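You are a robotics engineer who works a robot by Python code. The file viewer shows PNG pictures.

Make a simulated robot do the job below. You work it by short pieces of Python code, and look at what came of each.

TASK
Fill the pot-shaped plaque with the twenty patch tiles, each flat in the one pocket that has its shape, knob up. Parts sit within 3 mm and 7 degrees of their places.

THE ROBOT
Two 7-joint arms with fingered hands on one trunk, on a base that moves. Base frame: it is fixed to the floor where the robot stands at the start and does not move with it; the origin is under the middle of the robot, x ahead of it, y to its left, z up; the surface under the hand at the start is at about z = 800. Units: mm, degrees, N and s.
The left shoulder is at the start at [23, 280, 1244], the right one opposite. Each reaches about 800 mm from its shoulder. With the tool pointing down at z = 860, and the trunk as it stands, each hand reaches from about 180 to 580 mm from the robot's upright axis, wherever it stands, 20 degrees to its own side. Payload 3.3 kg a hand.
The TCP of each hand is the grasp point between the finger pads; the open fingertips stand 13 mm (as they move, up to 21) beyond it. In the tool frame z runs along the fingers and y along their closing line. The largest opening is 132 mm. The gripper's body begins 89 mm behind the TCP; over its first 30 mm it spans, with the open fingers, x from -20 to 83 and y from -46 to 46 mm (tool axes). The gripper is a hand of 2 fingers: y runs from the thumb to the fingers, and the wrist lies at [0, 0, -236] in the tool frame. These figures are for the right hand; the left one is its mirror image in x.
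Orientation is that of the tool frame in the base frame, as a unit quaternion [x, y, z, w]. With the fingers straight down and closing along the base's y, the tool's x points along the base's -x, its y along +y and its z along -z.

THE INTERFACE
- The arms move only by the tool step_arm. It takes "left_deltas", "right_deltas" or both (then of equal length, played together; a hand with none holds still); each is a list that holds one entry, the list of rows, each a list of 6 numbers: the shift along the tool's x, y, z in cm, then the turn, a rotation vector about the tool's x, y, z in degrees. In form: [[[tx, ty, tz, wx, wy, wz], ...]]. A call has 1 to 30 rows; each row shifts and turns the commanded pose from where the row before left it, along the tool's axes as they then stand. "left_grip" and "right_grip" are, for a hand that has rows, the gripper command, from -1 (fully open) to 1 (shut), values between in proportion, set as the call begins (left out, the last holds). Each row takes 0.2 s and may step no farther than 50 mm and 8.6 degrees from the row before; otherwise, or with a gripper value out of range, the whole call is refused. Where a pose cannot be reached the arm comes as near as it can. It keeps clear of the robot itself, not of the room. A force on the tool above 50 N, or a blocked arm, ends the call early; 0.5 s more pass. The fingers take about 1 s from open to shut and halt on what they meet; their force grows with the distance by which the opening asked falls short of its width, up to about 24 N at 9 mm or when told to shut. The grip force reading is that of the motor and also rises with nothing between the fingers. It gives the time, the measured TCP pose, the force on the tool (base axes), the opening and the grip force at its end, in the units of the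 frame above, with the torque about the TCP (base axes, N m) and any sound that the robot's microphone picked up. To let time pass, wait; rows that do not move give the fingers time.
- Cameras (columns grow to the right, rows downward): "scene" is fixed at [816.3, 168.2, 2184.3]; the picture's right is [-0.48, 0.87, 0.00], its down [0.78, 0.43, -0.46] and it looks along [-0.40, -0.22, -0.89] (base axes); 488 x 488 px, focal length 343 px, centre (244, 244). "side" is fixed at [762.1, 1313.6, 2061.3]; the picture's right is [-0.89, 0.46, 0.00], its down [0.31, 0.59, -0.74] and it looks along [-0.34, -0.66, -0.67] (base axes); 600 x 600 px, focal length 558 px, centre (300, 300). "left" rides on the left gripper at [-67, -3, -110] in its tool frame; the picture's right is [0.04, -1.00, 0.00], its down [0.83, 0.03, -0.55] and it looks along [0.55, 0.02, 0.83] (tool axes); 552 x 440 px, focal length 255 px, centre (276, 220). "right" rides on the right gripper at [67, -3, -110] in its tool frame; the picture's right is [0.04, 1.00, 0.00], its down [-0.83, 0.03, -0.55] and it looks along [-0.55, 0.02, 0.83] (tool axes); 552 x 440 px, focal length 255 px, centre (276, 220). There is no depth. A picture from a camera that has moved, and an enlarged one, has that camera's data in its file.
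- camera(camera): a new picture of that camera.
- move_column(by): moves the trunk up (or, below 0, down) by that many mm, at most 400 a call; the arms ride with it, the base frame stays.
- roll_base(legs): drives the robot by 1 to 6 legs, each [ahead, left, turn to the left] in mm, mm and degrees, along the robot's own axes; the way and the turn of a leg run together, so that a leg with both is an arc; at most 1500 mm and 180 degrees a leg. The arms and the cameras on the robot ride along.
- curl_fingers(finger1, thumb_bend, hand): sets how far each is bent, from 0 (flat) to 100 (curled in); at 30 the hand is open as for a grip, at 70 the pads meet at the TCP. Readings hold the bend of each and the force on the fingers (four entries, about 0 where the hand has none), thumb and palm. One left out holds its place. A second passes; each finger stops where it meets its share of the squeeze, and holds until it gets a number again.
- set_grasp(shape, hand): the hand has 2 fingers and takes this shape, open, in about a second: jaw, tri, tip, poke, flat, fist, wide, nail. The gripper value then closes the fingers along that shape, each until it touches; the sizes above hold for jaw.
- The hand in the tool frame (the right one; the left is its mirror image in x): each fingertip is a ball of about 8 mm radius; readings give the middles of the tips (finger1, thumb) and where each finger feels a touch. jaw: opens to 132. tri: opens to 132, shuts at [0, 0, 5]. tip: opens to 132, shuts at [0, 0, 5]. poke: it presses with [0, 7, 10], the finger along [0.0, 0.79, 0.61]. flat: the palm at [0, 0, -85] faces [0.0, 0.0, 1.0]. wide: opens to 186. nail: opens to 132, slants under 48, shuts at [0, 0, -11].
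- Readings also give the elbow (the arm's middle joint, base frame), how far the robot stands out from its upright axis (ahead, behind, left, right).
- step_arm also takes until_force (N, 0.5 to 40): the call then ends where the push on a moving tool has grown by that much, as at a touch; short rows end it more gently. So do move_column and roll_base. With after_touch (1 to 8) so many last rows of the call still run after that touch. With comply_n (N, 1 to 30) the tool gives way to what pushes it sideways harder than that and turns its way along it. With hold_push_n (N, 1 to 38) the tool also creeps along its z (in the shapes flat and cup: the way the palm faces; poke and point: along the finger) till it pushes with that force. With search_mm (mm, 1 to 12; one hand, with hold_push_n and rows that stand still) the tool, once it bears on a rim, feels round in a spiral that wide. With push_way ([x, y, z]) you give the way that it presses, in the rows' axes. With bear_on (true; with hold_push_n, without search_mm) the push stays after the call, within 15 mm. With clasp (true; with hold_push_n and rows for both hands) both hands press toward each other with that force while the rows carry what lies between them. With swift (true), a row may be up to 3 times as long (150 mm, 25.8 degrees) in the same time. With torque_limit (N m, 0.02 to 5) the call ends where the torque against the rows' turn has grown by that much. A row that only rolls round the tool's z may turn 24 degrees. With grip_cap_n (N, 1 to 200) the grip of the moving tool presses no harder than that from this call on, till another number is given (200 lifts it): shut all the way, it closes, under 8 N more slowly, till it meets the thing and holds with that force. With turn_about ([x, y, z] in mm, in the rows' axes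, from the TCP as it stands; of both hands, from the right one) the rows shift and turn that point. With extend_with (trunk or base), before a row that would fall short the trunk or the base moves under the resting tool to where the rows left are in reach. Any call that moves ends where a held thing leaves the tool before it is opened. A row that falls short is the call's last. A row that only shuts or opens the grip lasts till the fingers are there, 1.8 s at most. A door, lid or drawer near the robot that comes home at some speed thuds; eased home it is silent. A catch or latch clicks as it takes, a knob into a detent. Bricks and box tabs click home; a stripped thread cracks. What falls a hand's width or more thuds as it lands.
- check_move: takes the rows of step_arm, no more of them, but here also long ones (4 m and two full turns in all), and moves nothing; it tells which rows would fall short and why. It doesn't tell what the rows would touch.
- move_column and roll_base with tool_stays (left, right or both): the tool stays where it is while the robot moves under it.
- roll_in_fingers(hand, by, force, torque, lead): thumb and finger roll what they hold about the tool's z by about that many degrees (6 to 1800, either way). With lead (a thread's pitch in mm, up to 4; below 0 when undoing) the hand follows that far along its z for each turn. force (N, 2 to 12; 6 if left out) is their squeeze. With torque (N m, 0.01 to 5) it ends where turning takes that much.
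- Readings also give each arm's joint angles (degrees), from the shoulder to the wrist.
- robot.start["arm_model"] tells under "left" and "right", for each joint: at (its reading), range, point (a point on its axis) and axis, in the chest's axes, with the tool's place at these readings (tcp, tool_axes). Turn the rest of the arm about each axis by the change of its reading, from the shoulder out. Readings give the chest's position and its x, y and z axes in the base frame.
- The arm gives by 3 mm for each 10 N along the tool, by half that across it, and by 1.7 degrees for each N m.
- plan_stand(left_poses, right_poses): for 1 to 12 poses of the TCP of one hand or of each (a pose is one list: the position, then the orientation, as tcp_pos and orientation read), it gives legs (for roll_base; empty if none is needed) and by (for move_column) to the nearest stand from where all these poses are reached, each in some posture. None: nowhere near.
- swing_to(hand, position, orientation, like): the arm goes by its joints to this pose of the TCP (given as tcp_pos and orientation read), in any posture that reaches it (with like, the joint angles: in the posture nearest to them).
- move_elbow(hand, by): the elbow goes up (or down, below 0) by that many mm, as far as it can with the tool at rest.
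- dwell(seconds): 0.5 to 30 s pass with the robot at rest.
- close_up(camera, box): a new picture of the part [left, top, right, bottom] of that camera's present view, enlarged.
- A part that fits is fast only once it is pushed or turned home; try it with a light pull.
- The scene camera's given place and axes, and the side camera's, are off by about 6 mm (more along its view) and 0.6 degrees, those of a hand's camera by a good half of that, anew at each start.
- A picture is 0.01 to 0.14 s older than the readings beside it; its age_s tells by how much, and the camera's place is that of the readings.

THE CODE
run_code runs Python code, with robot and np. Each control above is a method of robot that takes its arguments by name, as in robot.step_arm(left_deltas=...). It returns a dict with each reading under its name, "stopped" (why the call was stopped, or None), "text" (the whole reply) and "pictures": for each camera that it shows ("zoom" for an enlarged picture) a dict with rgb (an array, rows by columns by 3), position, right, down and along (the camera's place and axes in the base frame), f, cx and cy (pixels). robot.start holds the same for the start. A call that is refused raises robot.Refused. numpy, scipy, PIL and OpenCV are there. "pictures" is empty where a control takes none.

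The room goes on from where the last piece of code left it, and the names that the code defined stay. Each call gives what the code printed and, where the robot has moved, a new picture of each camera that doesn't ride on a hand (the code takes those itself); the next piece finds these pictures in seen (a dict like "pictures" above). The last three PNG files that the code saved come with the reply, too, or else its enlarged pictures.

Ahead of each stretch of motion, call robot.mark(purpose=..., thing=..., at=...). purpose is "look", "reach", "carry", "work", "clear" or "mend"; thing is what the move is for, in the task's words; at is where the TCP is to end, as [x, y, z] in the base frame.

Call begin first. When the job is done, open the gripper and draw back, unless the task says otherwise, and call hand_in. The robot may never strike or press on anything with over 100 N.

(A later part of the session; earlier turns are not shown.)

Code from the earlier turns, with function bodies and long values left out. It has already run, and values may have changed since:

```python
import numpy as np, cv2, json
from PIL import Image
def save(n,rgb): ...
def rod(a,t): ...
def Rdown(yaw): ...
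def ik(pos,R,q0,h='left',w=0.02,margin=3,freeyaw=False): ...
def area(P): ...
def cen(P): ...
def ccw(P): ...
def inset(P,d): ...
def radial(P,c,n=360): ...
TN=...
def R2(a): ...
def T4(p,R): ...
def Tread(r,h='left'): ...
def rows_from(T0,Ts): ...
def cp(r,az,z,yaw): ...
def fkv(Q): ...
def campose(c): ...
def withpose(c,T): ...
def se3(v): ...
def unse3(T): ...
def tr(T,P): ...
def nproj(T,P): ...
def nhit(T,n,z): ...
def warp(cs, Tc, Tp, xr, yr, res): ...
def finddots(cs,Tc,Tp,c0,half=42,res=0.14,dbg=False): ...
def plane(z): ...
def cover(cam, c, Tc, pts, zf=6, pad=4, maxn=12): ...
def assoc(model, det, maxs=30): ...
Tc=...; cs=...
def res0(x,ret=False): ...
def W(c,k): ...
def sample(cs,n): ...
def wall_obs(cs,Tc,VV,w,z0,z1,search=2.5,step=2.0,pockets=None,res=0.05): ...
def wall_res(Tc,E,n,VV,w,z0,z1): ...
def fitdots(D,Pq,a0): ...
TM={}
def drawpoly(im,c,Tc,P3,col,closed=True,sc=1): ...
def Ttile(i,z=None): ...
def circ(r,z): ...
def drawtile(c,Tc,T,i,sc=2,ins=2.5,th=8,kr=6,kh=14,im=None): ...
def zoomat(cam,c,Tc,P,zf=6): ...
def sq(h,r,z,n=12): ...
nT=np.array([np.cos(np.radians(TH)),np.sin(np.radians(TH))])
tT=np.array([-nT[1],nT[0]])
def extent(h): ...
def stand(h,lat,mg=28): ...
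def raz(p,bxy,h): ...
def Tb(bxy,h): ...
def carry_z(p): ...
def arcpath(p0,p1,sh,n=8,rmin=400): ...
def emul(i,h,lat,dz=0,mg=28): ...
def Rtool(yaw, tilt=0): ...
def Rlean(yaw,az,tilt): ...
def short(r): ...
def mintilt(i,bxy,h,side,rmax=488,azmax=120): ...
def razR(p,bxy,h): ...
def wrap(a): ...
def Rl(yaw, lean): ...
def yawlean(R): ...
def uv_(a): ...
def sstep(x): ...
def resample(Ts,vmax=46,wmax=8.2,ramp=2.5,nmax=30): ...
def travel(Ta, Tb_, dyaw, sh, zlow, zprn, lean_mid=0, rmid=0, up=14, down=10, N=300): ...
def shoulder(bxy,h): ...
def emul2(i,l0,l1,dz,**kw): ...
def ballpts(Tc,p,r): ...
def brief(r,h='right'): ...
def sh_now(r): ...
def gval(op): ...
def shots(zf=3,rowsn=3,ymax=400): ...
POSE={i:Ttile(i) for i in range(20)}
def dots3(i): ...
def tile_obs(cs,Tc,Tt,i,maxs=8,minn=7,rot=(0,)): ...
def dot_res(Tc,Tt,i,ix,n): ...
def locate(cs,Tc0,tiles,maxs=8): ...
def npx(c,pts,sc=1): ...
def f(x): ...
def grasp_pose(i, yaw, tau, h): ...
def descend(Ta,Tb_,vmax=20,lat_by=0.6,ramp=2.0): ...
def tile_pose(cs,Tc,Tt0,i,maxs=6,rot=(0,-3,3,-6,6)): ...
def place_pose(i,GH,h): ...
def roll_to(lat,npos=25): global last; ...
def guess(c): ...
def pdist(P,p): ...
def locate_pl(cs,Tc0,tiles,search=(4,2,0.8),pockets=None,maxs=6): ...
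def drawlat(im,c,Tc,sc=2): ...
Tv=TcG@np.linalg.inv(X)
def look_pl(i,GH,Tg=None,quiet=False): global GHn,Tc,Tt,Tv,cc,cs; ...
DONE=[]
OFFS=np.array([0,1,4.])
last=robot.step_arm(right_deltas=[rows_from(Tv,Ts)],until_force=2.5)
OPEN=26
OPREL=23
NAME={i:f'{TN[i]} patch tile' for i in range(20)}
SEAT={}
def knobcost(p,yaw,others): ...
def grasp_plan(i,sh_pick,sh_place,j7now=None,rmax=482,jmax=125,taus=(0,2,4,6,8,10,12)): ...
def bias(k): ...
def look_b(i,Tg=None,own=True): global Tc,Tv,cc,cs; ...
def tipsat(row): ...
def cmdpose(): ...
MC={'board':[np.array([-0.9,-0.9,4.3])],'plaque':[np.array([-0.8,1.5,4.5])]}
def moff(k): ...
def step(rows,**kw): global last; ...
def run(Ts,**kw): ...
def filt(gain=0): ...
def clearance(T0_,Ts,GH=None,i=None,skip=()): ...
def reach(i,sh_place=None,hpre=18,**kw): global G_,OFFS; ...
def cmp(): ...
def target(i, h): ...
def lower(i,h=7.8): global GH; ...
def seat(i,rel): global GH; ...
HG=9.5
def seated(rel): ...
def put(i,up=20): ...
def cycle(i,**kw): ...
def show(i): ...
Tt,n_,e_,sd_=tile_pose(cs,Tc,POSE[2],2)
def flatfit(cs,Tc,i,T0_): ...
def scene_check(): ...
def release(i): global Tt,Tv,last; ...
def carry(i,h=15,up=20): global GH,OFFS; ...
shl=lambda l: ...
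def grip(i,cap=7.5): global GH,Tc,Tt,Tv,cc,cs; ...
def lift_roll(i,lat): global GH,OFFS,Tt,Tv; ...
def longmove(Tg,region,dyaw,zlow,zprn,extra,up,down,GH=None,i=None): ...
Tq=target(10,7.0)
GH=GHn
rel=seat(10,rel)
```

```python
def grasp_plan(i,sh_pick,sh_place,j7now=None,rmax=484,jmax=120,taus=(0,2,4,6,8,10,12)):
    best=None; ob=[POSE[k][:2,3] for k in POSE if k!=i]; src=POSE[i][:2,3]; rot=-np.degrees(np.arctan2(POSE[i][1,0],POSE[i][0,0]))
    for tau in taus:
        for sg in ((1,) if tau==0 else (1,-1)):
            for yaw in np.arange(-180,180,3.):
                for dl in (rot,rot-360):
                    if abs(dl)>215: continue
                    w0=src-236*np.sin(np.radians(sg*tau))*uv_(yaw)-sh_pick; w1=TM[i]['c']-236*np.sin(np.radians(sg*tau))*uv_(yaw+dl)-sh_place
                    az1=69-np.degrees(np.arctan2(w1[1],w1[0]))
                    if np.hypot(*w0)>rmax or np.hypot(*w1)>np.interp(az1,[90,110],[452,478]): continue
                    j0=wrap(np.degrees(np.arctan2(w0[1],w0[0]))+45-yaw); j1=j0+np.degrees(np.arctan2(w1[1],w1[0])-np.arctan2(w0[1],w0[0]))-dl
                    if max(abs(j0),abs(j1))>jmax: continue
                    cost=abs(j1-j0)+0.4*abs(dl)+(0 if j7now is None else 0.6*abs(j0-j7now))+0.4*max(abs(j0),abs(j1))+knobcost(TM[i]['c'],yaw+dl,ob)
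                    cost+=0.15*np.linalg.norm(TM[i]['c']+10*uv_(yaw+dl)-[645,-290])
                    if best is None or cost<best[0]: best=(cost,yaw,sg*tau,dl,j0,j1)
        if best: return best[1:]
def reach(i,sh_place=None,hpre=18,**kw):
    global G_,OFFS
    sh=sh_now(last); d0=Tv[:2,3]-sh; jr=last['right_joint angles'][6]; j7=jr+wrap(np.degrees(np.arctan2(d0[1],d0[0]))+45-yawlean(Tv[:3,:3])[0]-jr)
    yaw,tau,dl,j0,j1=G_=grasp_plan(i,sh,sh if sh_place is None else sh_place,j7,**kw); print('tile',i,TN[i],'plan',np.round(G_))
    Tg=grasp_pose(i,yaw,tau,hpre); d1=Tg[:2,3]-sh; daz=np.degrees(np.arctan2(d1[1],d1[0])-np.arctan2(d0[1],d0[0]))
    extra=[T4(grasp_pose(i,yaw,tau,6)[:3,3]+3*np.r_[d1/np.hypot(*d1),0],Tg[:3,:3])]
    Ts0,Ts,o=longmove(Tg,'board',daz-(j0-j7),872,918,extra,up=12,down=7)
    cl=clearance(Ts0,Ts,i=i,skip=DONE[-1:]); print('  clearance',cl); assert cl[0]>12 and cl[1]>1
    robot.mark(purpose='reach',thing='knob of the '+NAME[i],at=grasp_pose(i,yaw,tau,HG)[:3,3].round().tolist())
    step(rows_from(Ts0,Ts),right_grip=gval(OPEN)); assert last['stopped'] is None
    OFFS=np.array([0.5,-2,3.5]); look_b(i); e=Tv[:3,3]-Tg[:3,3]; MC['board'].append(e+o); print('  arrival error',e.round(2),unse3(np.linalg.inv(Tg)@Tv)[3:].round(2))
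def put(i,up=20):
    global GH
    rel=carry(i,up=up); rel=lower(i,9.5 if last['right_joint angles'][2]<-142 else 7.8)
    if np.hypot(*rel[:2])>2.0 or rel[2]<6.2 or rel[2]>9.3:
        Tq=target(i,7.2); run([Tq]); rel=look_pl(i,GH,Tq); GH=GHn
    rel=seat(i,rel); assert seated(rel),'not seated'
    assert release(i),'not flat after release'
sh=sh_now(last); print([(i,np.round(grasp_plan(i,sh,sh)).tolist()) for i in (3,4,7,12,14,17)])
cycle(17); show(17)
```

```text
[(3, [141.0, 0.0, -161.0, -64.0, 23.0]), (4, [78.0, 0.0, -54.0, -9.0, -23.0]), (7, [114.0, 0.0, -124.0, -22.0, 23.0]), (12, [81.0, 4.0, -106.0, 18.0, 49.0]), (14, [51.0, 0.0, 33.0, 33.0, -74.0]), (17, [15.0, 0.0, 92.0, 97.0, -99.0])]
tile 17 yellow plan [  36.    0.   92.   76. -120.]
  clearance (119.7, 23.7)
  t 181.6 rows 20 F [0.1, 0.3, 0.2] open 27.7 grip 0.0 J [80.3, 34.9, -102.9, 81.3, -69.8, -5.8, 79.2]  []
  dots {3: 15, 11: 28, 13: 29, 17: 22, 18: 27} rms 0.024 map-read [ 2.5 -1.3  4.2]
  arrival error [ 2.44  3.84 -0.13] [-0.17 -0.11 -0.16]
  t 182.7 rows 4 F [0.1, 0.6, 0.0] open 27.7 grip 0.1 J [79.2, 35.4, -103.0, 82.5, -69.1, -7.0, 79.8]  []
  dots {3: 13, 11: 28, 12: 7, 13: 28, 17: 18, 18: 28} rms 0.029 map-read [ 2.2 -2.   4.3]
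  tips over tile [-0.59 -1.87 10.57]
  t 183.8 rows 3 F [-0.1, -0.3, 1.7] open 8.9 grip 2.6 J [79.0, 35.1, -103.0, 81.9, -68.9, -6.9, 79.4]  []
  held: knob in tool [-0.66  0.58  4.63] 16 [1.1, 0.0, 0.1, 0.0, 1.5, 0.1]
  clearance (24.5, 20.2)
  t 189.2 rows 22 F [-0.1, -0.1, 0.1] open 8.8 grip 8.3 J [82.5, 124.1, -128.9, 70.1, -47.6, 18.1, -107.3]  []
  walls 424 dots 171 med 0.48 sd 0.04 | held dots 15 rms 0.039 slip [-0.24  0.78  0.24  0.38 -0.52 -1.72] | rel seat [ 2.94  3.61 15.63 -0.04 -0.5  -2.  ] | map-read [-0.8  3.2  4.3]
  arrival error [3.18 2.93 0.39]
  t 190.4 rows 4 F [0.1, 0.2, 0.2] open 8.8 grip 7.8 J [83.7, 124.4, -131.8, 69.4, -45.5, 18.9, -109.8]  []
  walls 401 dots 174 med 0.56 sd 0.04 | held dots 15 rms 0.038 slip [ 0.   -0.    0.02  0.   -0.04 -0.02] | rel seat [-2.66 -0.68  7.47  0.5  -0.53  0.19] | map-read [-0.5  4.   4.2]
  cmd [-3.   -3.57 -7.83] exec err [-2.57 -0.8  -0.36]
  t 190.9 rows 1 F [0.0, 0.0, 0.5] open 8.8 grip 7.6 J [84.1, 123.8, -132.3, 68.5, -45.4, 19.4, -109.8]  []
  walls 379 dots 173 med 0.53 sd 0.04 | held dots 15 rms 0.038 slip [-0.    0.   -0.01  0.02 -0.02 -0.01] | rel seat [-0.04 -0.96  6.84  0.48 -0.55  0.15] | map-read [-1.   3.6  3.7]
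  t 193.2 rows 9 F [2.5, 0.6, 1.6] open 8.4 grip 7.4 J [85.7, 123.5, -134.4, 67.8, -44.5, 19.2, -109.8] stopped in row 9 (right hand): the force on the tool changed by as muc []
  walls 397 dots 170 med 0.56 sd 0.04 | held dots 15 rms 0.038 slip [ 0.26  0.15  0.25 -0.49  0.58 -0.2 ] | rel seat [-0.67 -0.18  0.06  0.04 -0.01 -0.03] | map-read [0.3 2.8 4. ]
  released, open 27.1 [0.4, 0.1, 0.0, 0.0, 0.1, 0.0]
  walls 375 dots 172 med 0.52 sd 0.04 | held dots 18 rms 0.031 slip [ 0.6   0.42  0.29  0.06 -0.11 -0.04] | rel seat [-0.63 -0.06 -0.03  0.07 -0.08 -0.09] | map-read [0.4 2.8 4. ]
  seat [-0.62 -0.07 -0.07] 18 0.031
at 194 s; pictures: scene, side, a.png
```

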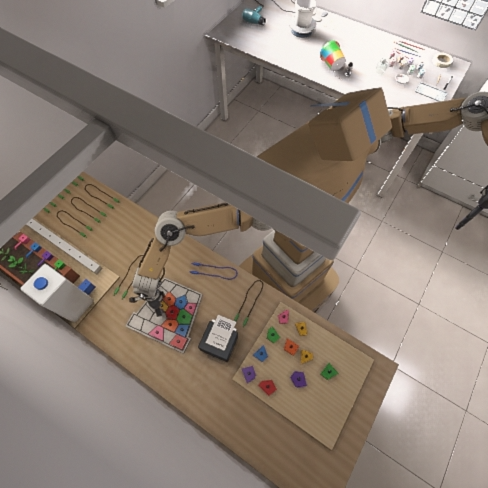

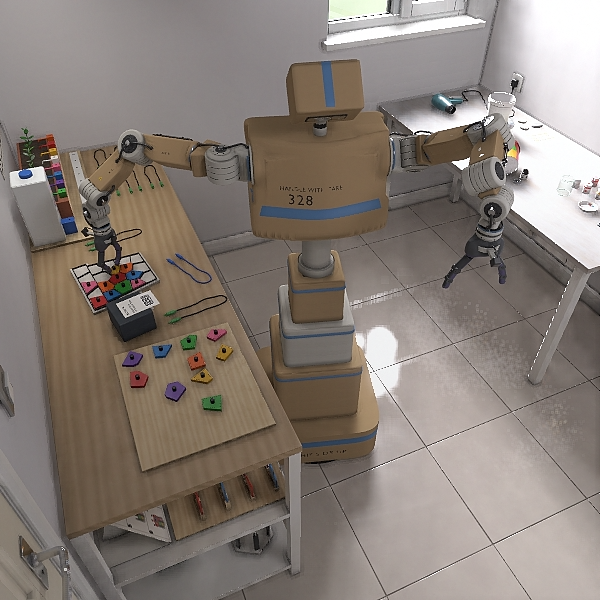

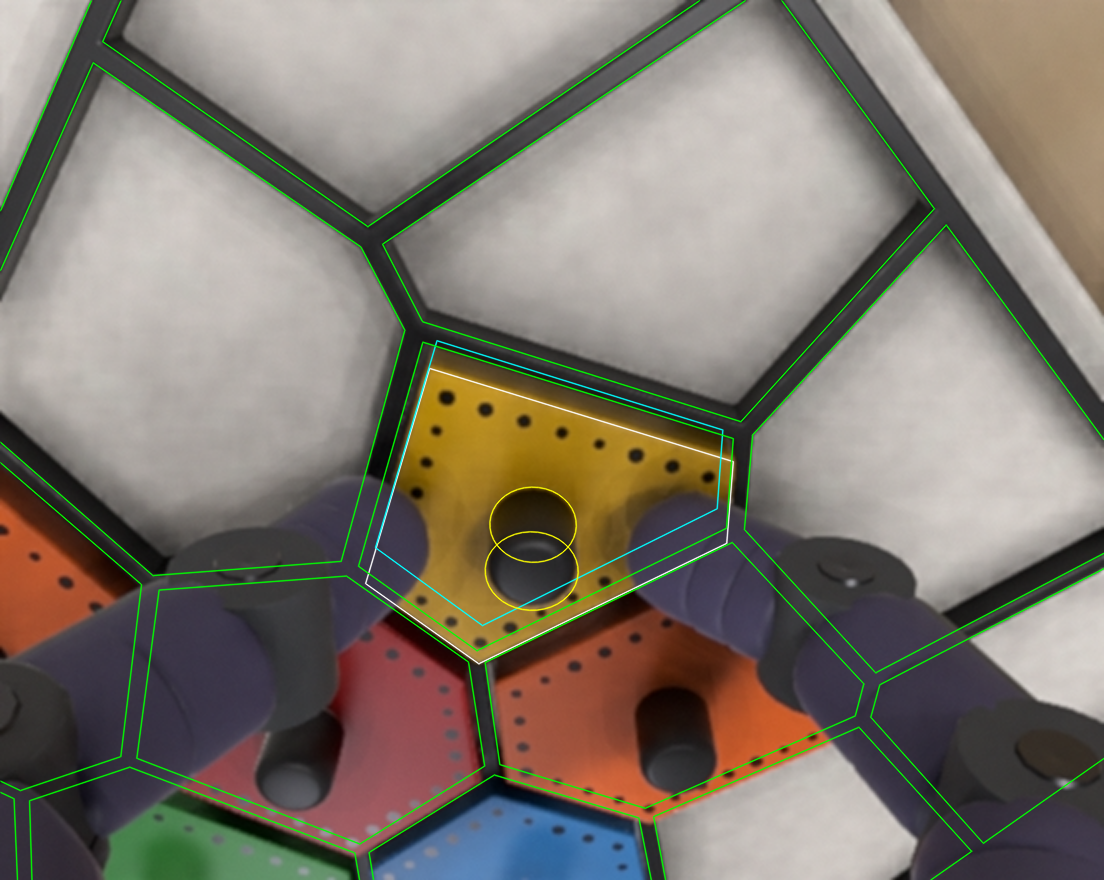

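```python
def lower(i,h=7.8):
    global GH
    Tq=target(i,h); Ta=Tv; e=MC['plaque'][-1]-np.mean(MC['plaque'][:-1][-8:],0); Tc_=Tq.copy(); Tc_[:2,3]+=0.35*e[:2]
    run(descend(Tv,Tc_,vmax=5,ramp=1.5)); rel=look_pl(i,GH,Tq); print('  cmd',(Tq[:3,3]-Ta[:3,3]).round(2),'left over',(Tv[:3,3]-Tq[:3,3]).round(2)); GH=GHn; return rel
cycle(3); cycle(7); show(7)
```

```text
tile 3 red plan [-165.    0. -161. -117.  -31.]
  clearance (1000000000.0, 35.9)
  t 198.4 rows 17 F [0.4, -0.2, 0.0] open 27.7 grip 0.2 J [78.4, 47.6, -107.1, 35.6, -66.9, 15.9, -133.3]  []
  dots {3: 23, 4: 15, 7: 14, 9: 27, 11: 16, 13: 28, 14: 25, 18: 13, 19: 11} rms 0.045 map-read [-0.3 -0.1  3. ]
  arrival error [-0.42  2.05 -1.61] [ 0.13 -0.03  0.13]
  t 200.0 rows 3 F [-0.1, -0.4, -0.6] open 27.7 grip 0.1 J [77.7, 48.8, -106.0, 37.7, -66.5, 14.6, -132.6]  []
  dots {3: 23, 4: 15, 7: 15, 9: 27, 11: 14, 13: 28, 14: 25, 18: 15, 19: 7} rms 0.057 map-read [-0.1 -1.2  3.8]
  tips over tile [-1.86 -1.09 12.65]
  t 201.1 rows 3 F [-1.2, -0.3, 1.7] open 7.2 grip 4.6 J [75.3, 45.5, -104.9, 30.4, -66.5, 16.3, -136.2]  []
  held: knob in tool [-0.    1.75  4.44] 22 [1.7, 0.0, 0.1, 0.1, 3.3, 0.0]
  clearance (24.9, 20.7)
  t 206.6 rows 25 F [-0.1, 0.0, 0.0] open 10.1 grip 7.6 J [80.8, 140.3, -125.8, 97.4, -47.6, 2.4, -8.7]  []
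  walls 330 dots 199 med 0.53 sd 0.05 | held dots 21 rms 0.030 slip [ 0.07 -0.51  0.88  0.05  0.19  0.14] | rel seat [ 0.63  0.43 17.57  0.21  0.57  0.4 ] | map-read [1.2 2.8 4.4]
  arrival error [0.65 0.91 1.68]
  t 208.6 rows 4 F [-0.2, 0.5, -0.7] open 10.1 grip 6.9 J [82.8, 139.8, -128.1, 96.0, -46.7, 1.7, -8.8]  []
  walls 314 dots 202 med 0.54 sd 0.05 | held dots 21 rms 0.029 slip [-0.    0.    0.01 -0.01  0.    0.  ] | rel seat [-0.2   0.2   6.66  0.26  0.46 -0.28] | map-read [1.8 2.  4.6]
  cmd [-0.53 -0.47 -9.77] left over [-0.33  0.22 -1.14]
  t 210.5 rows 9 F [0.1, 0.2, 1.0] open 10.3 grip 7.6 J [84.0, 139.3, -129.6, 94.7, -46.0, 1.6, -9.3] stopped in row 7 (right hand): the force on the tool changed by as muc []
  walls 329 dots 200 med 0.65 sd 0.05 | held dots 21 rms 0.030 slip [-0.07  0.22  0.08 -0.07 -0.49  0.21] | rel seat [ 0.24 -0.69  0.18  0.17 -0.06 -0.05] | map-read [1.  3.9 4.4]
  released, open 24.9 [0.0, 0.0, 0.1, 0.0, 0.5, 0.0]
  walls 281 dots 206 med 0.55 sd 0.05 | held dots 22 rms 0.031 slip [ 0.33 -0.56  1.33  0.8   1.24  0.12] | rel seat [ 0.45 -0.84  0.97  1.04  1.22  0.07] | map-read [1.  4.4 4.2]
Traceback (most recent call last):
  File "code60", line 6, in <module>
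    cycle(3); cycle(7); show(7)
    ~~~~~^^^
  File "code47", line 9, in cycle
    reach(i,**kw); grip(i); put(i)
                            ~~~^^^
  File "code59", line 35, in put
    assert release(i),'not flat after release'
           ~~~~~~~^^^
AssertionError: not flat after release
at 212 s; pictures: scene, side, 1630_zoom.png, 1631_zoom.png, 1632_zoom.png
```

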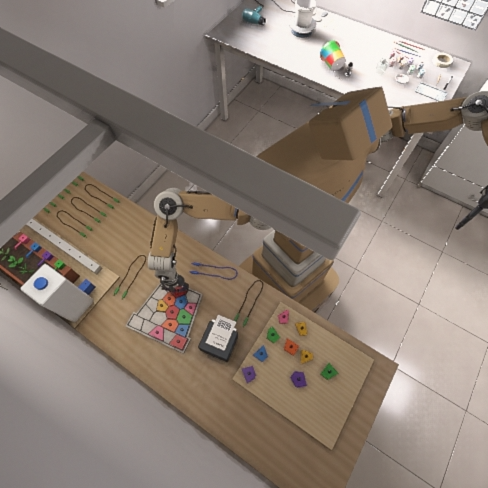

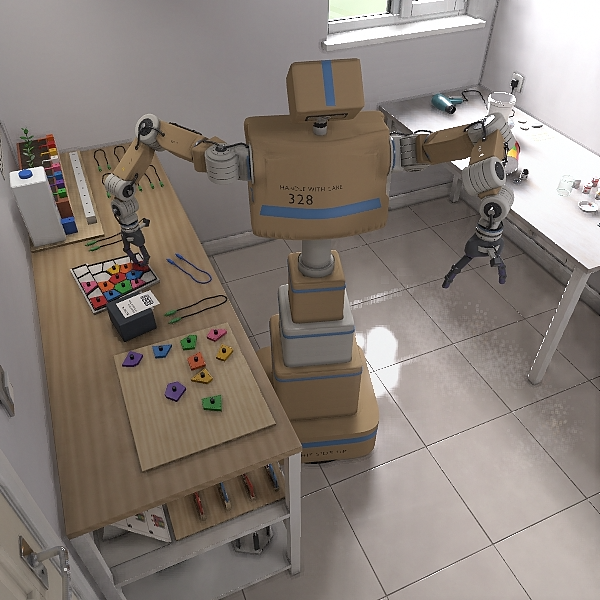

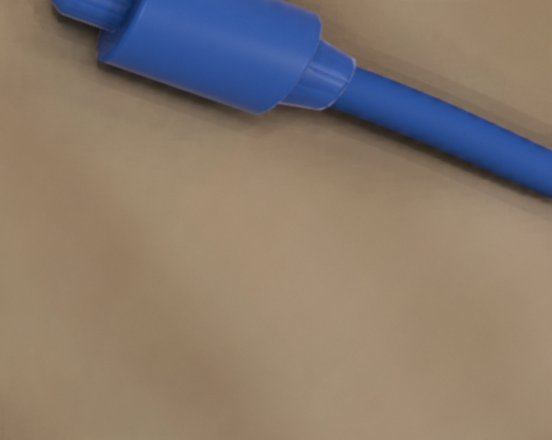

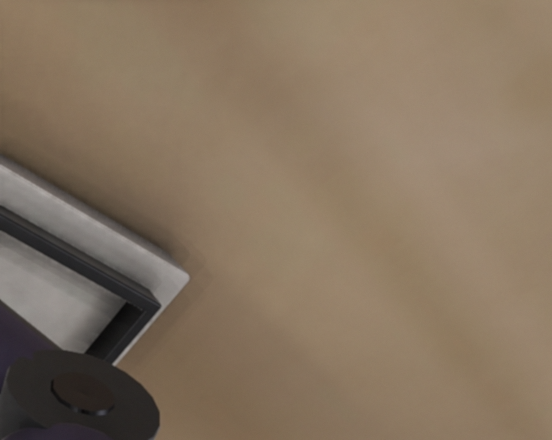

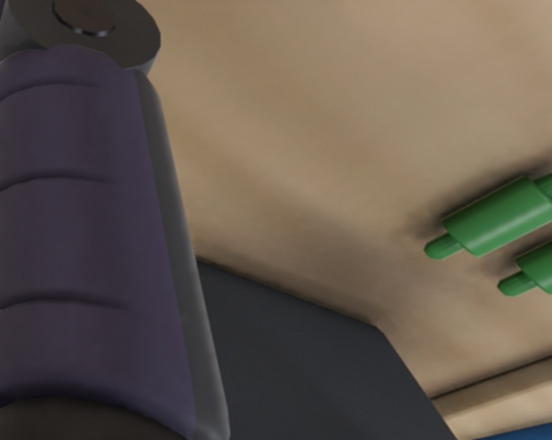

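```python
show(3); im0=np.array(Image.open('a.png')); save('b.png',im0)
robot.mark(purpose='clear',thing=NAME[3],at=(Tv[:3,3]+[0,0,5]).round().tolist())
Tq=T4(Tv[:3,3]+[0,0,5],Tv[:3,:3]); G3=np.linalg.inv(Tq)@Tt; run([Tq]); print(last['right_finger forces']); rel=look_pl(3,G3,Tq); show(3)
```

```text
t 212.6 rows 1 F [-0.4, 0.8, 0.7] open 23.0 grip 0.1 J [82.9, 139.7, -128.5, 95.5, -46.3, 2.0, -9.1]  []
[0.0, 0.0, 0.1, 0.0, 0.0, 0.1]
  walls 242 dots 215 med 0.57 sd 0.06 | held dots 21 rms 0.027 slip [ 0.05  1.28 -1.82 -0.91 -1.25  0.05] | rel seat [ 0.28 -0.68  0.16  0.07 -0.08  0.06] | map-read [0.1 1.7 5.1]
at 213 s; pictures: scene, side, b.png, a.png
```

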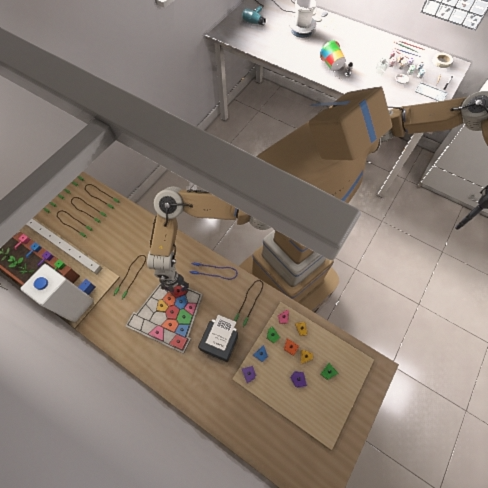

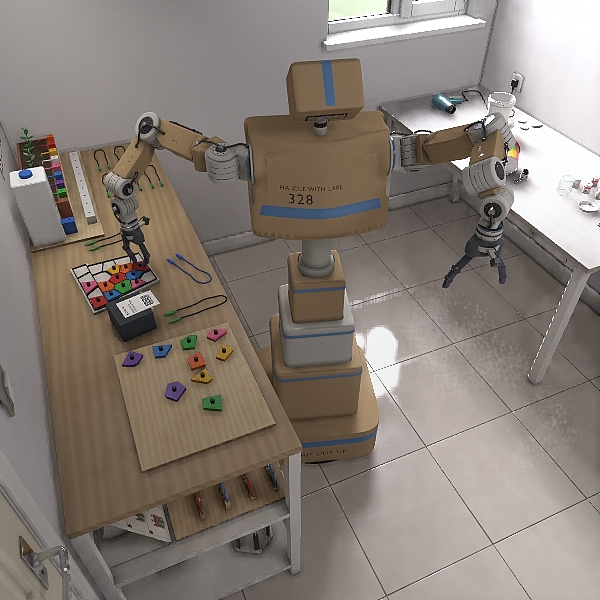

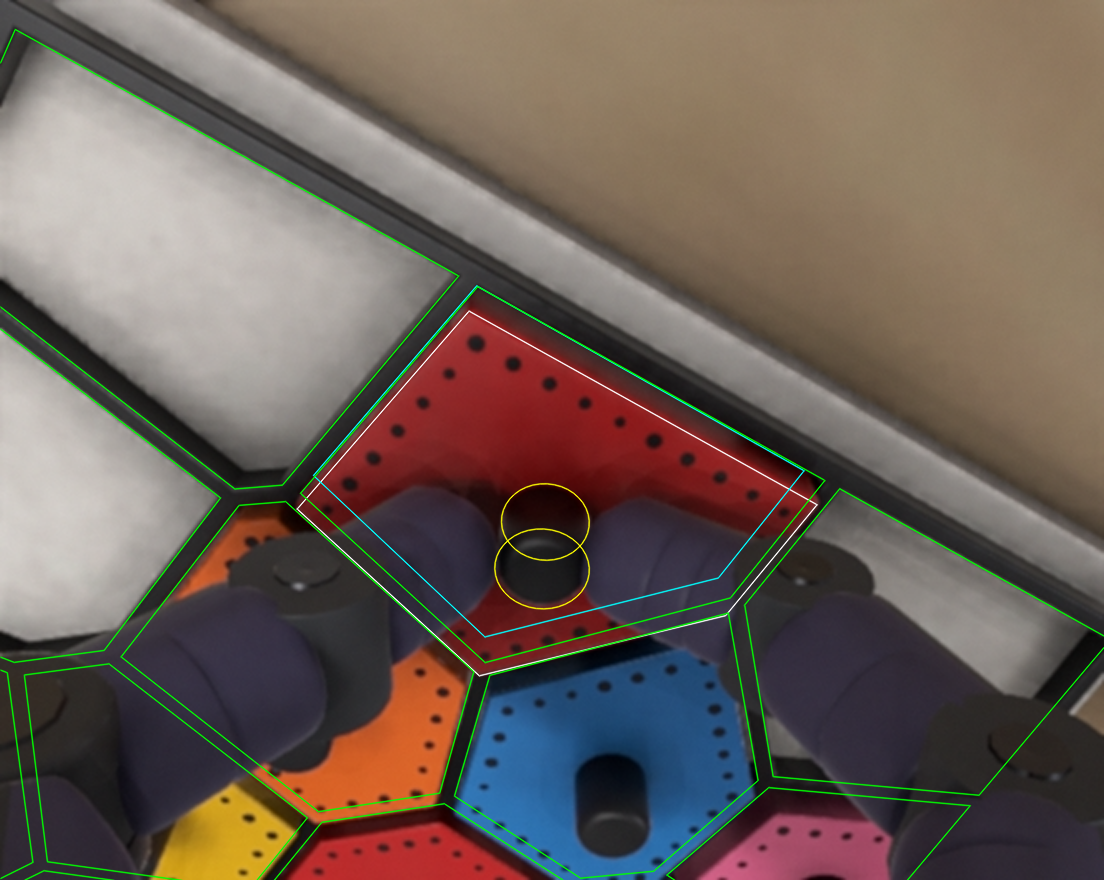

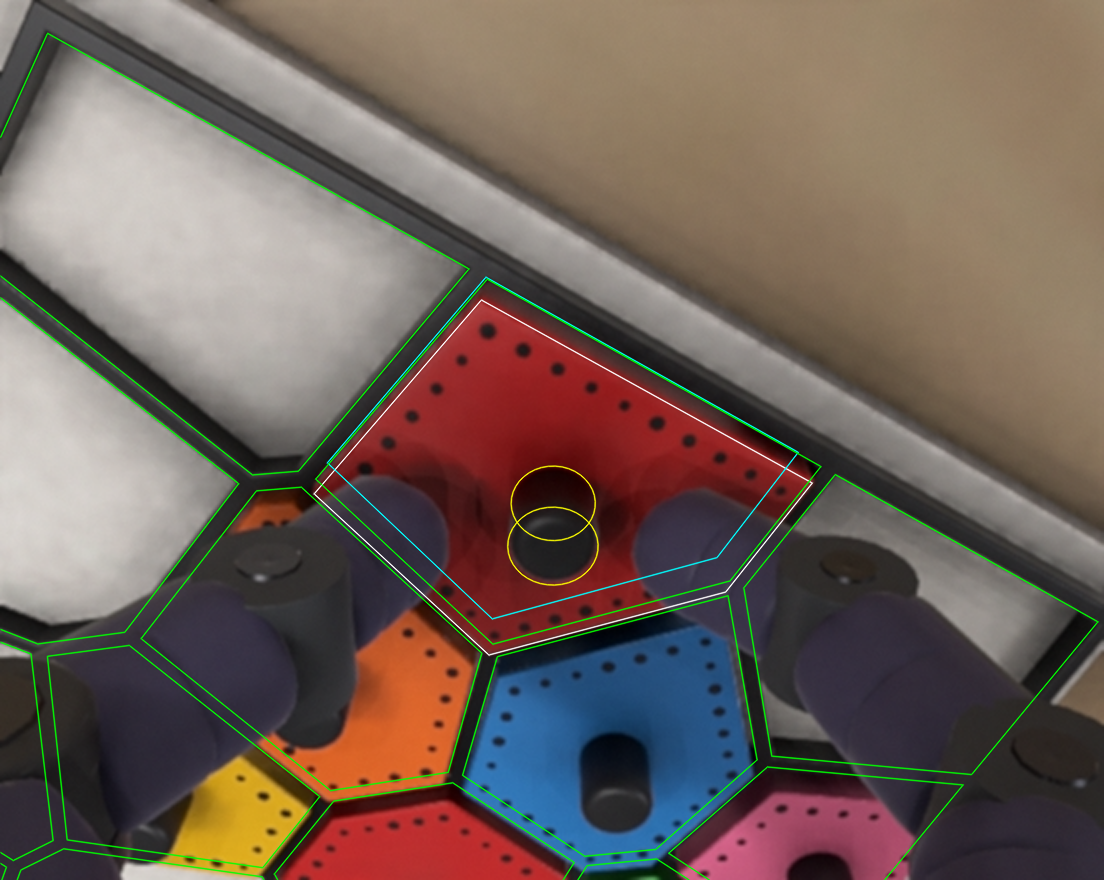

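```python
def record(i,rel):
    if abs(rel[2])<1.0 and np.hypot(rel[3],rel[4])<1.3:
        r=flatfit(cs,Tc,i,Tt); print('  seat',r[1].round(2),r[2],round(r[3],3)); POSE[i]=r[0]; DONE.append(i); SEAT[i]=rel; return True
    return False
assert record(3,rel)
def release(i):
    global last
    Tq=T4(Tv[:3,3]+[0,0,5],Tv[:3,:3]); G3=np.linalg.inv(Tq)@Tt
    robot.mark(purpose='clear',thing=NAME[i],at=Tq[:3,3].round().tolist())
    step([[0]*6]+rows_from(Tv,[Tq]),right_grip=gval(OPREL))
    return record(i,look_pl(i,G3,Tq))
cycle(7); cycle(14); show(14)
```

```text
seat [ 0.34 -0.64  0.05] 22 0.042
tile 7 purple plan [ 120.    0. -124.  -28.   17.]
  clearance (23.9, 28.6)
  t 217.5 rows 19 F [-0.1, 0.2, 0.8] open 24.7 grip 0.1 J [77.8, 35.8, -100.1, 37.7, -70.7, 7.1, -47.0]  []
  dots {7: 23, 11: 27, 12: 12, 13: 27, 18: 12} rms 0.035 map-read [ 1.1 -1.2  4. ]
  arrival error [-1.85  0.31 -1.4 ] [-0.04  0.14 -0.01]
  t 218.4 rows 3 F [-0.8, -0.2, -0.9] open 24.7 grip 0.2 J [77.2, 34.5, -101.2, 34.5, -69.9, 8.8, -48.3]  []
  dots {7: 23, 11: 28, 12: 10, 13: 25, 18: 10} rms 0.028 map-read [-0.3 -1.7  5.2]
  tips over tile [ 0.54  0.06 11.8 ]
  t 219.5 rows 3 F [0.5, 0.1, 0.0] open 6.0 grip 7.5 J [77.1, 34.4, -101.3, 34.3, -69.8, 8.9, -48.4]  []
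  held: knob in tool [-0.02  0.3   6.49] 22 [2.0, 0.0, 0.0, 0.0, 1.9, 0.0]
  clearance (133.8, 20.3)
  t 224.0 rows 20 F [-0.1, 0.5, -0.5] open 8.1 grip 7.1 J [98.2, 118.7, -129.2, 52.1, -61.3, 16.1, 11.5]  []
  walls 145 dots 215 med 0.48 sd 0.06 | held dots 22 rms 0.025 slip [ 0.2  -0.6   1.08 -0.95  0.15 -0.18] | rel seat [-5.2  -3.85 15.67 -1.04  0.22 -0.17] | map-read [-0.2  1.9  4.5]
  arrival error [-5.37 -3.23 -0.41]
  t 226.0 rows 4 F [-0.4, 0.2, -0.3] open 8.1 grip 7.7 J [101.6, 116.4, -133.9, 49.2, -60.0, 17.4, 12.0]  []
  walls 159 dots 200 med 0.46 sd 0.06 | held dots 22 rms 0.025 slip [-0.01  0.    0.01 -0.   -0.   -0.  ] | rel seat [ 1.43  2.51  6.99 -1.04  0.23 -0.1 ] | map-read [-0.5  1.6  4.7]
  cmd [ 5.23  4.01 -7.87] left over [ 1.41  2.35 -0.81]
  t 226.6 rows 1 F [1.6, -0.2, -0.1] open 8.1 grip 8.1 J [101.4, 116.6, -133.9, 49.0, -59.9, 17.7, 11.7]  []
  walls 146 dots 201 med 0.42 sd 0.06 | held dots 22 rms 0.025 slip [ 0.   -0.   -0.01 -0.02  0.   -0.  ] | rel seat [ 0.4  -0.22  7.28 -1.05  0.22 -0.13] | map-read [0.3 3.4 3.2]
  t 228.9 rows 9 F [-0.2, -0.3, 0.0] open 8.3 grip 6.8 J [104.2, 115.4, -138.6, 46.3, -58.6, 20.0, 11.1] stopped in row 9 (right hand): the force on the tool changed by as muc []
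  walls 153 dots 201 med 0.44 sd 0.06 | held dots 22 rms 0.028 slip [-0.03 -0.03  0.18  0.59 -0.44 -0.44] | rel seat [ 0.48  0.41  0.18 -0.06  0.11 -0.08] | map-read [0.4 2.3 3.2]
  t 230.4 rows 2 F [0.1, -0.2, 0.2] open 23.3 grip 0.0 J [102.6, 115.7, -136.4, 47.3, -59.3, 19.5, 11.1]  []
  walls 162 dots 199 med 0.44 sd 0.05 | held dots 23 rms 0.037 slip [-0.14 -0.09  0.26  0.06 -0.12  0.02] | rel seat [ 0.5   0.39  0.1  -0.05  0.03 -0.06] | map-read [0.4 1.5 3.3]
  seat [ 0.55  0.39 -0.05] 23 0.04
tile 14 green plan [ 57.   0.  33.  27. -79.]
  clearance (23.9, 25.7)
  t 234.1 rows 16 F [-0.3, 1.2, -0.5] open 26.2 grip 0.1 J [72.5, 70.7, -99.0, 111.1, -67.3, -14.8, 50.0]  []
  dots {4: 25, 9: 11, 12: 18, 13: 30, 14: 25, 18: 21, 19: 27} rms 0.038 map-read [ 2.6 -0.8  3.7]
  arrival error [-1.63  2.11  2.78] [0.04 0.02 0.16]
  t 235.2 rows 4 F [0.6, 0.7, -0.2] open 26.2 grip 0.0 J [70.6, 70.6, -99.5, 109.5, -64.9, -15.5, 48.2]  []
  dots {4: 26, 12: 15, 13: 29, 14: 21, 18: 21, 19: 27} rms 0.050 map-read [1.8 0.4 4.4]
  tips over tile [ 0.37 -1.46  9.49]
  t 236.4 rows 3 F [0.5, 0.0, -0.3] open 9.1 grip 7.4 J [70.6, 70.3, -99.5, 109.2, -64.8, -15.5, 48.2]  []
  held: knob in tool [-0.15  0.21  4.01] 20 [4.0, 0.0, 0.0, 0.1, 3.9, 0.0]
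  clearance (25.4, 37.6)
  t 239.9 rows 15 F [-0.3, 0.2, -0.7] open 8.8 grip 7.5 J [79.1, 135.6, -126.9, 108.9, -44.3, -5.4, -51.6]  []
  walls 10 dots 214 med 0.39 sd 0.06 | held dots 20 rms 0.033 slip [-0.09 -0.02  0.16 -0.32 -0.54  0.85] | rel seat [ 0.93  1.01 13.88 -0.16 -0.56  0.8 ] | map-read [0.9 3.2 3.9]
  arrival error [ 1.02  0.99 -1.28]
  t 240.9 rows 3 F [0.5, -0.4, -0.9] open 8.8 grip 7.5 J [80.2, 135.0, -128.5, 107.8, -43.6, -5.6, -51.6]  []
  walls 7 dots 208 med 0.35 sd 0.06 | held dots 20 rms 0.035 slip [ 0.    0.01 -0.02  0.02  0.01  0.01] | rel seat [ 0.71 -0.41  7.27 -0.22 -0.48  0.27] | map-read [1.2 2.9 5. ]
  cmd [-1.03 -0.99 -6.08] left over [ 0.82 -0.43 -0.5 ]
  t 242.9 rows 9 F [-0.8, 1.1, 0.0] open 8.9 grip 7.3 J [81.5, 134.3, -130.4, 106.8, -42.8, -6.1, -51.4] stopped in row 8 (right hand): the force on the tool changed by as muc []
  walls 4 dots 183 med 0.33 sd 0.06 | held dots 20 rms 0.038 slip [-0.09  0.02  0.15  0.2   0.64  0.21] | rel seat [ 0.05  0.48  0.23 -0.03  0.21  0.  ] | map-read [1.2 2.3 4.6]
  t 244.6 rows 2 F [-0.7, 0.8, -0.1] open 21.8 grip 0.1 J [80.5, 134.7, -129.2, 107.8, -43.2, -5.9, -51.0]  []
  walls 5 dots 193 med 0.34 sd 0.06 | held dots 18 rms 0.023 slip [ 0.75  0.06  0.01  0.13 -0.11 -0.07] | rel seat [-0.06  0.56  0.12  0.05  0.11 -0.08] | map-read [0.3 3.4 5. ]
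  seat [-0.06  0.62 -0.09] 18 0.029
at 245 s; pictures: scene, side, a.png
```

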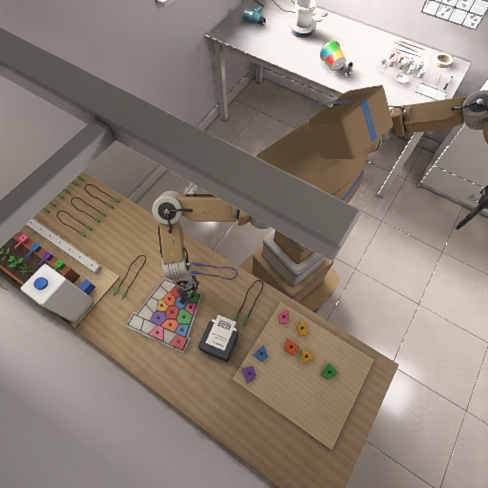

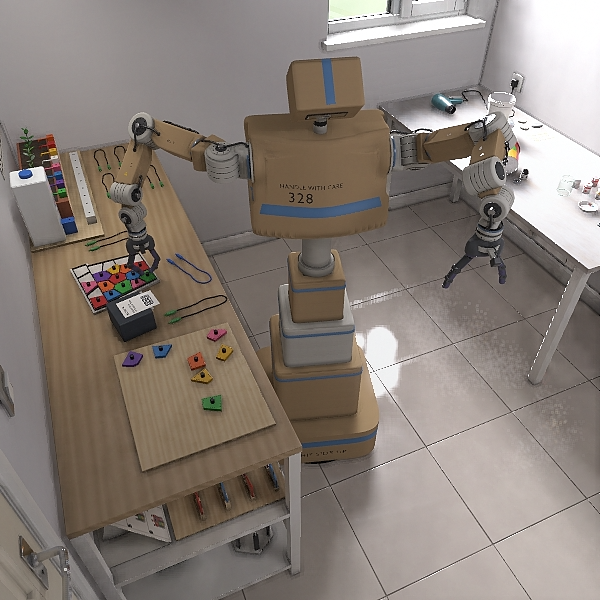

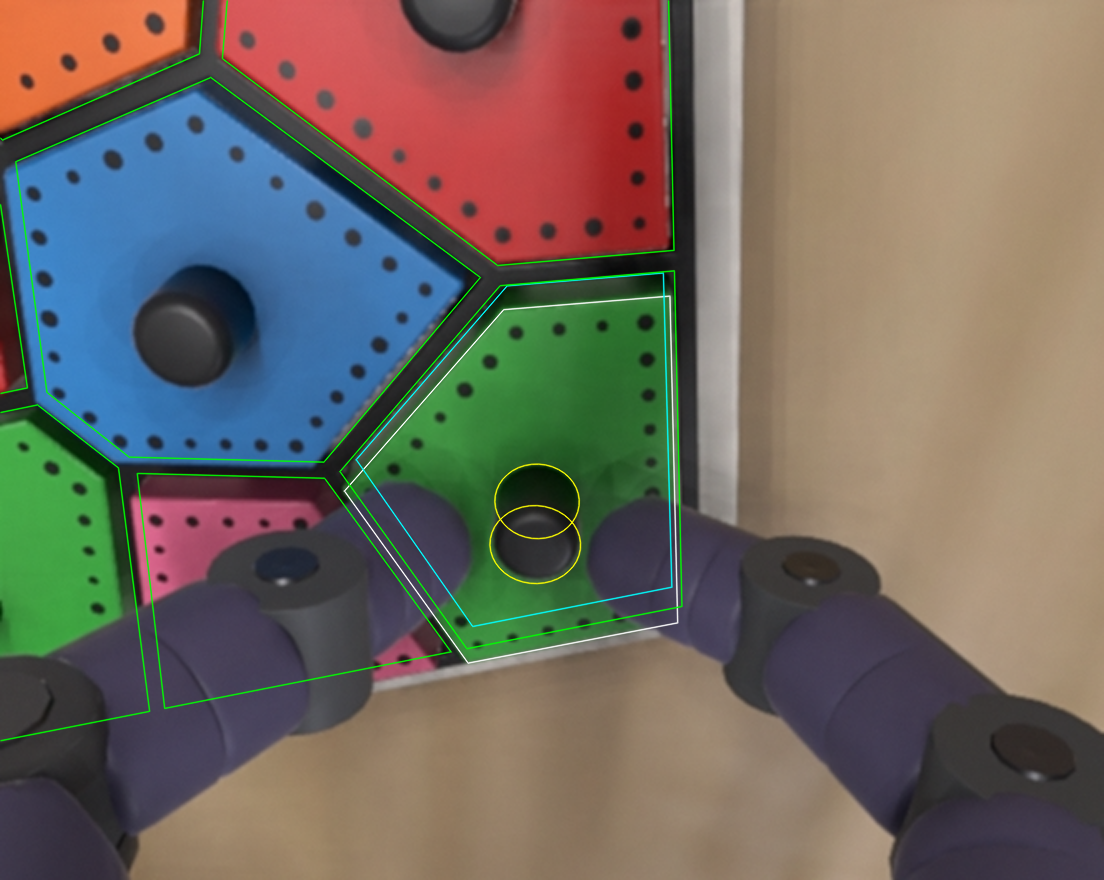

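```python
cycle(4); cycle(12); show(12)
sh=sh_now(last); bnow=np.array(last['robot x, y, heading'][:2]); latnow=bnow@tT; print(latnow,bnow@nT)
shl=lambda l: sh+tT*(l-latnow)
for l4 in (-110,-125,-140):
    print(l4,'11',np.round(grasp_plan(11,sh,shl(l4))),[(i,np.round(grasp_plan(i,shl(l4),shl(l4))).tolist() if grasp_plan(i,shl(l4),shl(l4)) else None) for i in (9,13,18,19)])
```

```text
tile 4 purple plan [144.   0. -54. -75. -89.]
  clearance (24.0, 41.3)
  t 247.9 rows 14 F [-0.8, -0.3, 0.9] open 25.2 grip 0.0 J [64.1, 67.7, -82.3, 60.5, -70.3, -0.2, -82.9]  []
  dots {4: 22, 9: 25, 12: 24, 13: 27, 18: 16} rms 0.048 map-read [-0.2 -0.6  4.6]
  arrival error [0.36 2.26 0.24] [-0.11 -0.15  0.12]
  t 248.8 rows 3 F [0.0, 0.8, 0.6] open 25.2 grip 0.0 J [62.4, 68.1, -82.3, 61.5, -68.6, -0.2, -82.2]  []
  dots {4: 21, 9: 28, 12: 24, 13: 27, 18: 9} rms 0.043 map-read [-0.8  0.4  4.1]
  tips over tile [-2.56 -1.39 10.18]
  t 249.9 rows 3 F [0.1, 0.4, 0.1] open 5.6 grip 7.8 J [62.7, 67.4, -82.5, 59.6, -68.6, 0.3, -83.4]  []
  held: knob in tool [-0.91  0.26  5.35] 19 [2.2, 0.0, 0.0, 0.0, 2.3, 0.0]
  clearance (19.9, 20.4)
  t 253.8 rows 17 F [-0.2, -0.7, 0.2] open 7.3 grip 7.7 J [82.6, 132.0, -132.2, 72.7, -44.4, 18.1, -74.8]  []
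  walls 305 dots 219 med 0.42 sd 0.05 | held dots 21 rms 0.030 slip [ 0.47  0.12  1.01 -0.22 -1.46 -1.66] | rel seat [-0.35  4.01 16.18 -0.18 -1.39 -1.58] | map-read [0.5 4.1 4.2]
  arrival error [-0.8   3.88  0.17]
  t 255.1 rows 4 F [0.5, 0.6, -0.3] open 7.3 grip 7.6 J [84.2, 130.9, -134.9, 69.9, -43.3, 19.3, -76.7]  []
  walls 289 dots 226 med 0.41 sd 0.04 | held dots 20 rms 0.029 slip [ 0.    0.01 -0.03 -0.    0.01 -0.03] | rel seat [ 0.22 -1.48  9.   -0.27 -1.27 -0.37] | map-read [1.  3.8 3.7]
  cmd [ 0.3  -4.   -8.38] left over [ 0.31 -1.48  1.23]
  t 256.9 rows 9 F [-0.5, -0.9, 2.1] open 7.4 grip 7.2 J [86.4, 129.5, -137.7, 67.6, -43.0, 20.2, -77.2] stopped in row 7 (right hand): the force on the tool changed by as muc []
  walls 293 dots 228 med 0.43 sd 0.04 | held dots 21 rms 0.035 slip [-0.13  0.06  0.42  0.15  0.39 -0.17] | rel seat [-0.59  0.04  0.22  0.08 -0.1  -0.02] | map-read [0.6 4.1 4.6]
  t 258.4 rows 2 F [-0.3, -0.5, -0.5] open 20.9 grip 0.0 J [84.7, 130.0, -136.0, 69.0, -43.3, 20.1, -76.9]  []
  walls 293 dots 238 med 0.43 sd 0.04 | held dots 20 rms 0.035 slip [ 0.6  -0.18 -1.18  0.14  0.   -0.22] | rel seat [-0.41  0.2   0.14  0.19 -0.13 -0.23] | map-read [0.7 3.4 4.6]
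  seat [-0.41  0.27 -0.21] 20 0.049
tile 12 yellow plan [ 138.    4. -106.  -41.  -10.]
  clearance (24.4, 33.9)
  t 263.2 rows 20 F [-0.4, -0.3, -0.1] open 25.9 grip 0.1 J [71.9, 47.5, -88.3, 74.8, -71.8, -5.9, -43.7]  []
  dots {11: 9, 12: 25, 13: 30, 18: 27} rms 0.036 map-read [-0.5 -0.3  4.7]
  arrival error [-3.12 -1.73  2.83] [-0.25 -0.22 -0.22]
  t 264.5 rows 4 F [-0.7, 0.2, -0.6] open 25.9 grip 0.1 J [71.0, 46.1, -89.1, 70.8, -70.0, -5.3, -46.3]  []
  dots {11: 7, 12: 22, 13: 30, 18: 21} rms 0.024 map-read [ 1.2 -0.5  4.6]
  tips over tile [2.4  0.79 9.29]
  t 265.6 rows 3 F [0.3, 0.5, -0.7] open 8.2 grip 7.3 J [70.8, 46.1, -89.0, 71.5, -70.0, -5.6, -45.8]  []
  held: knob in tool [ 0.32 -0.96  4.39] 17 [5.4, 0.1, 0.0, 0.0, 5.3, 0.0]
  clearance (24.6, 52.1)
  t 270.3 rows 18 F [1.0, 0.3, -0.7] open 8.3 grip 7.5 J [91.1, 109.7, -132.9, 59.7, -47.3, 20.2, -4.8]  []
  walls 127 dots 154 med 0.52 sd 0.12 | held dots 18 rms 0.053 slip [ 0.08  0.28  0.23 -1.42 -1.73 -0.33] | rel seat [ 0.22 -2.   13.45 -1.37 -1.47 -0.33] | map-read [-0.1  2.9  3.5]
  arrival error [ 0.2  -2.29 -1.78]
  t 271.2 rows 3 F [0.3, 1.0, 0.0] open 8.3 grip 7.6 J [92.6, 108.8, -136.0, 58.6, -45.9, 21.9, -4.6]  []
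  walls 110 dots 156 med 0.46 sd 0.11 | held dots 18 rms 0.053 slip [ 0.    0.01 -0.   -0.23 -0.24 -0.02] | rel seat [-0.91  1.1   8.09 -0.94 -1.2   0.16] | map-read [-0.3  1.6  3.2]
  cmd [-0.17  1.95 -5.64] left over [-0.84  0.98  0.29]
  t 273.6 rows 9 F [0.0, -0.7, -0.8] open 8.7 grip 7.6 J [95.6, 107.4, -141.8, 56.4, -43.3, 24.3, -3.5] stopped in row 9 (right hand): the force on the tool changed by as muc []
  walls 105 dots 149 med 0.53 sd 0.10 | held dots 18 rms 0.062 slip [ 0.05 -0.22  0.05  0.47  0.81 -0.04] | rel seat [ 0.18  0.69  0.15 -0.08 -0.09  0.08] | map-read [0.5 1.9 4.4]
  t 275.1 rows 2 F [0.2, -0.4, 0.2] open 22.3 grip 0.2 J [93.7, 107.8, -138.8, 56.8, -44.6, 24.1, -4.3]  []
  walls 115 dots 153 med 0.63 sd 0.09 | held dots 22 rms 0.052 slip [-0.23  1.   -0.56  0.21  0.12 -0.01] | rel seat [-0.22  0.71  0.01  0.15  0.05  0.09] | map-read [-0.3  3.   3.9]
  seat [-0.22  0.72  0.05] 22 0.054
21.302274493834524 24.279890885037503
Traceback (most recent call last):
  File "code63", line 6, in <module>
    print(l4,'11',np.round(grasp_plan(11,sh,shl(l4))),[(i,np.round(grasp_plan(i,shl(l4),shl(l4))).tolist() if grasp_plan(i,shl(l4),shl(l4)) else None) for i in (9,13,18,19)])
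                  ~~~~~~~~^^^^^^^^^^^^^^^^^^^^^^^^^^^
TypeError: loop of ufunc does not support argument 0 of type NoneType which has no callable rint method
at 275 s; pictures: scene, side, a.png
```

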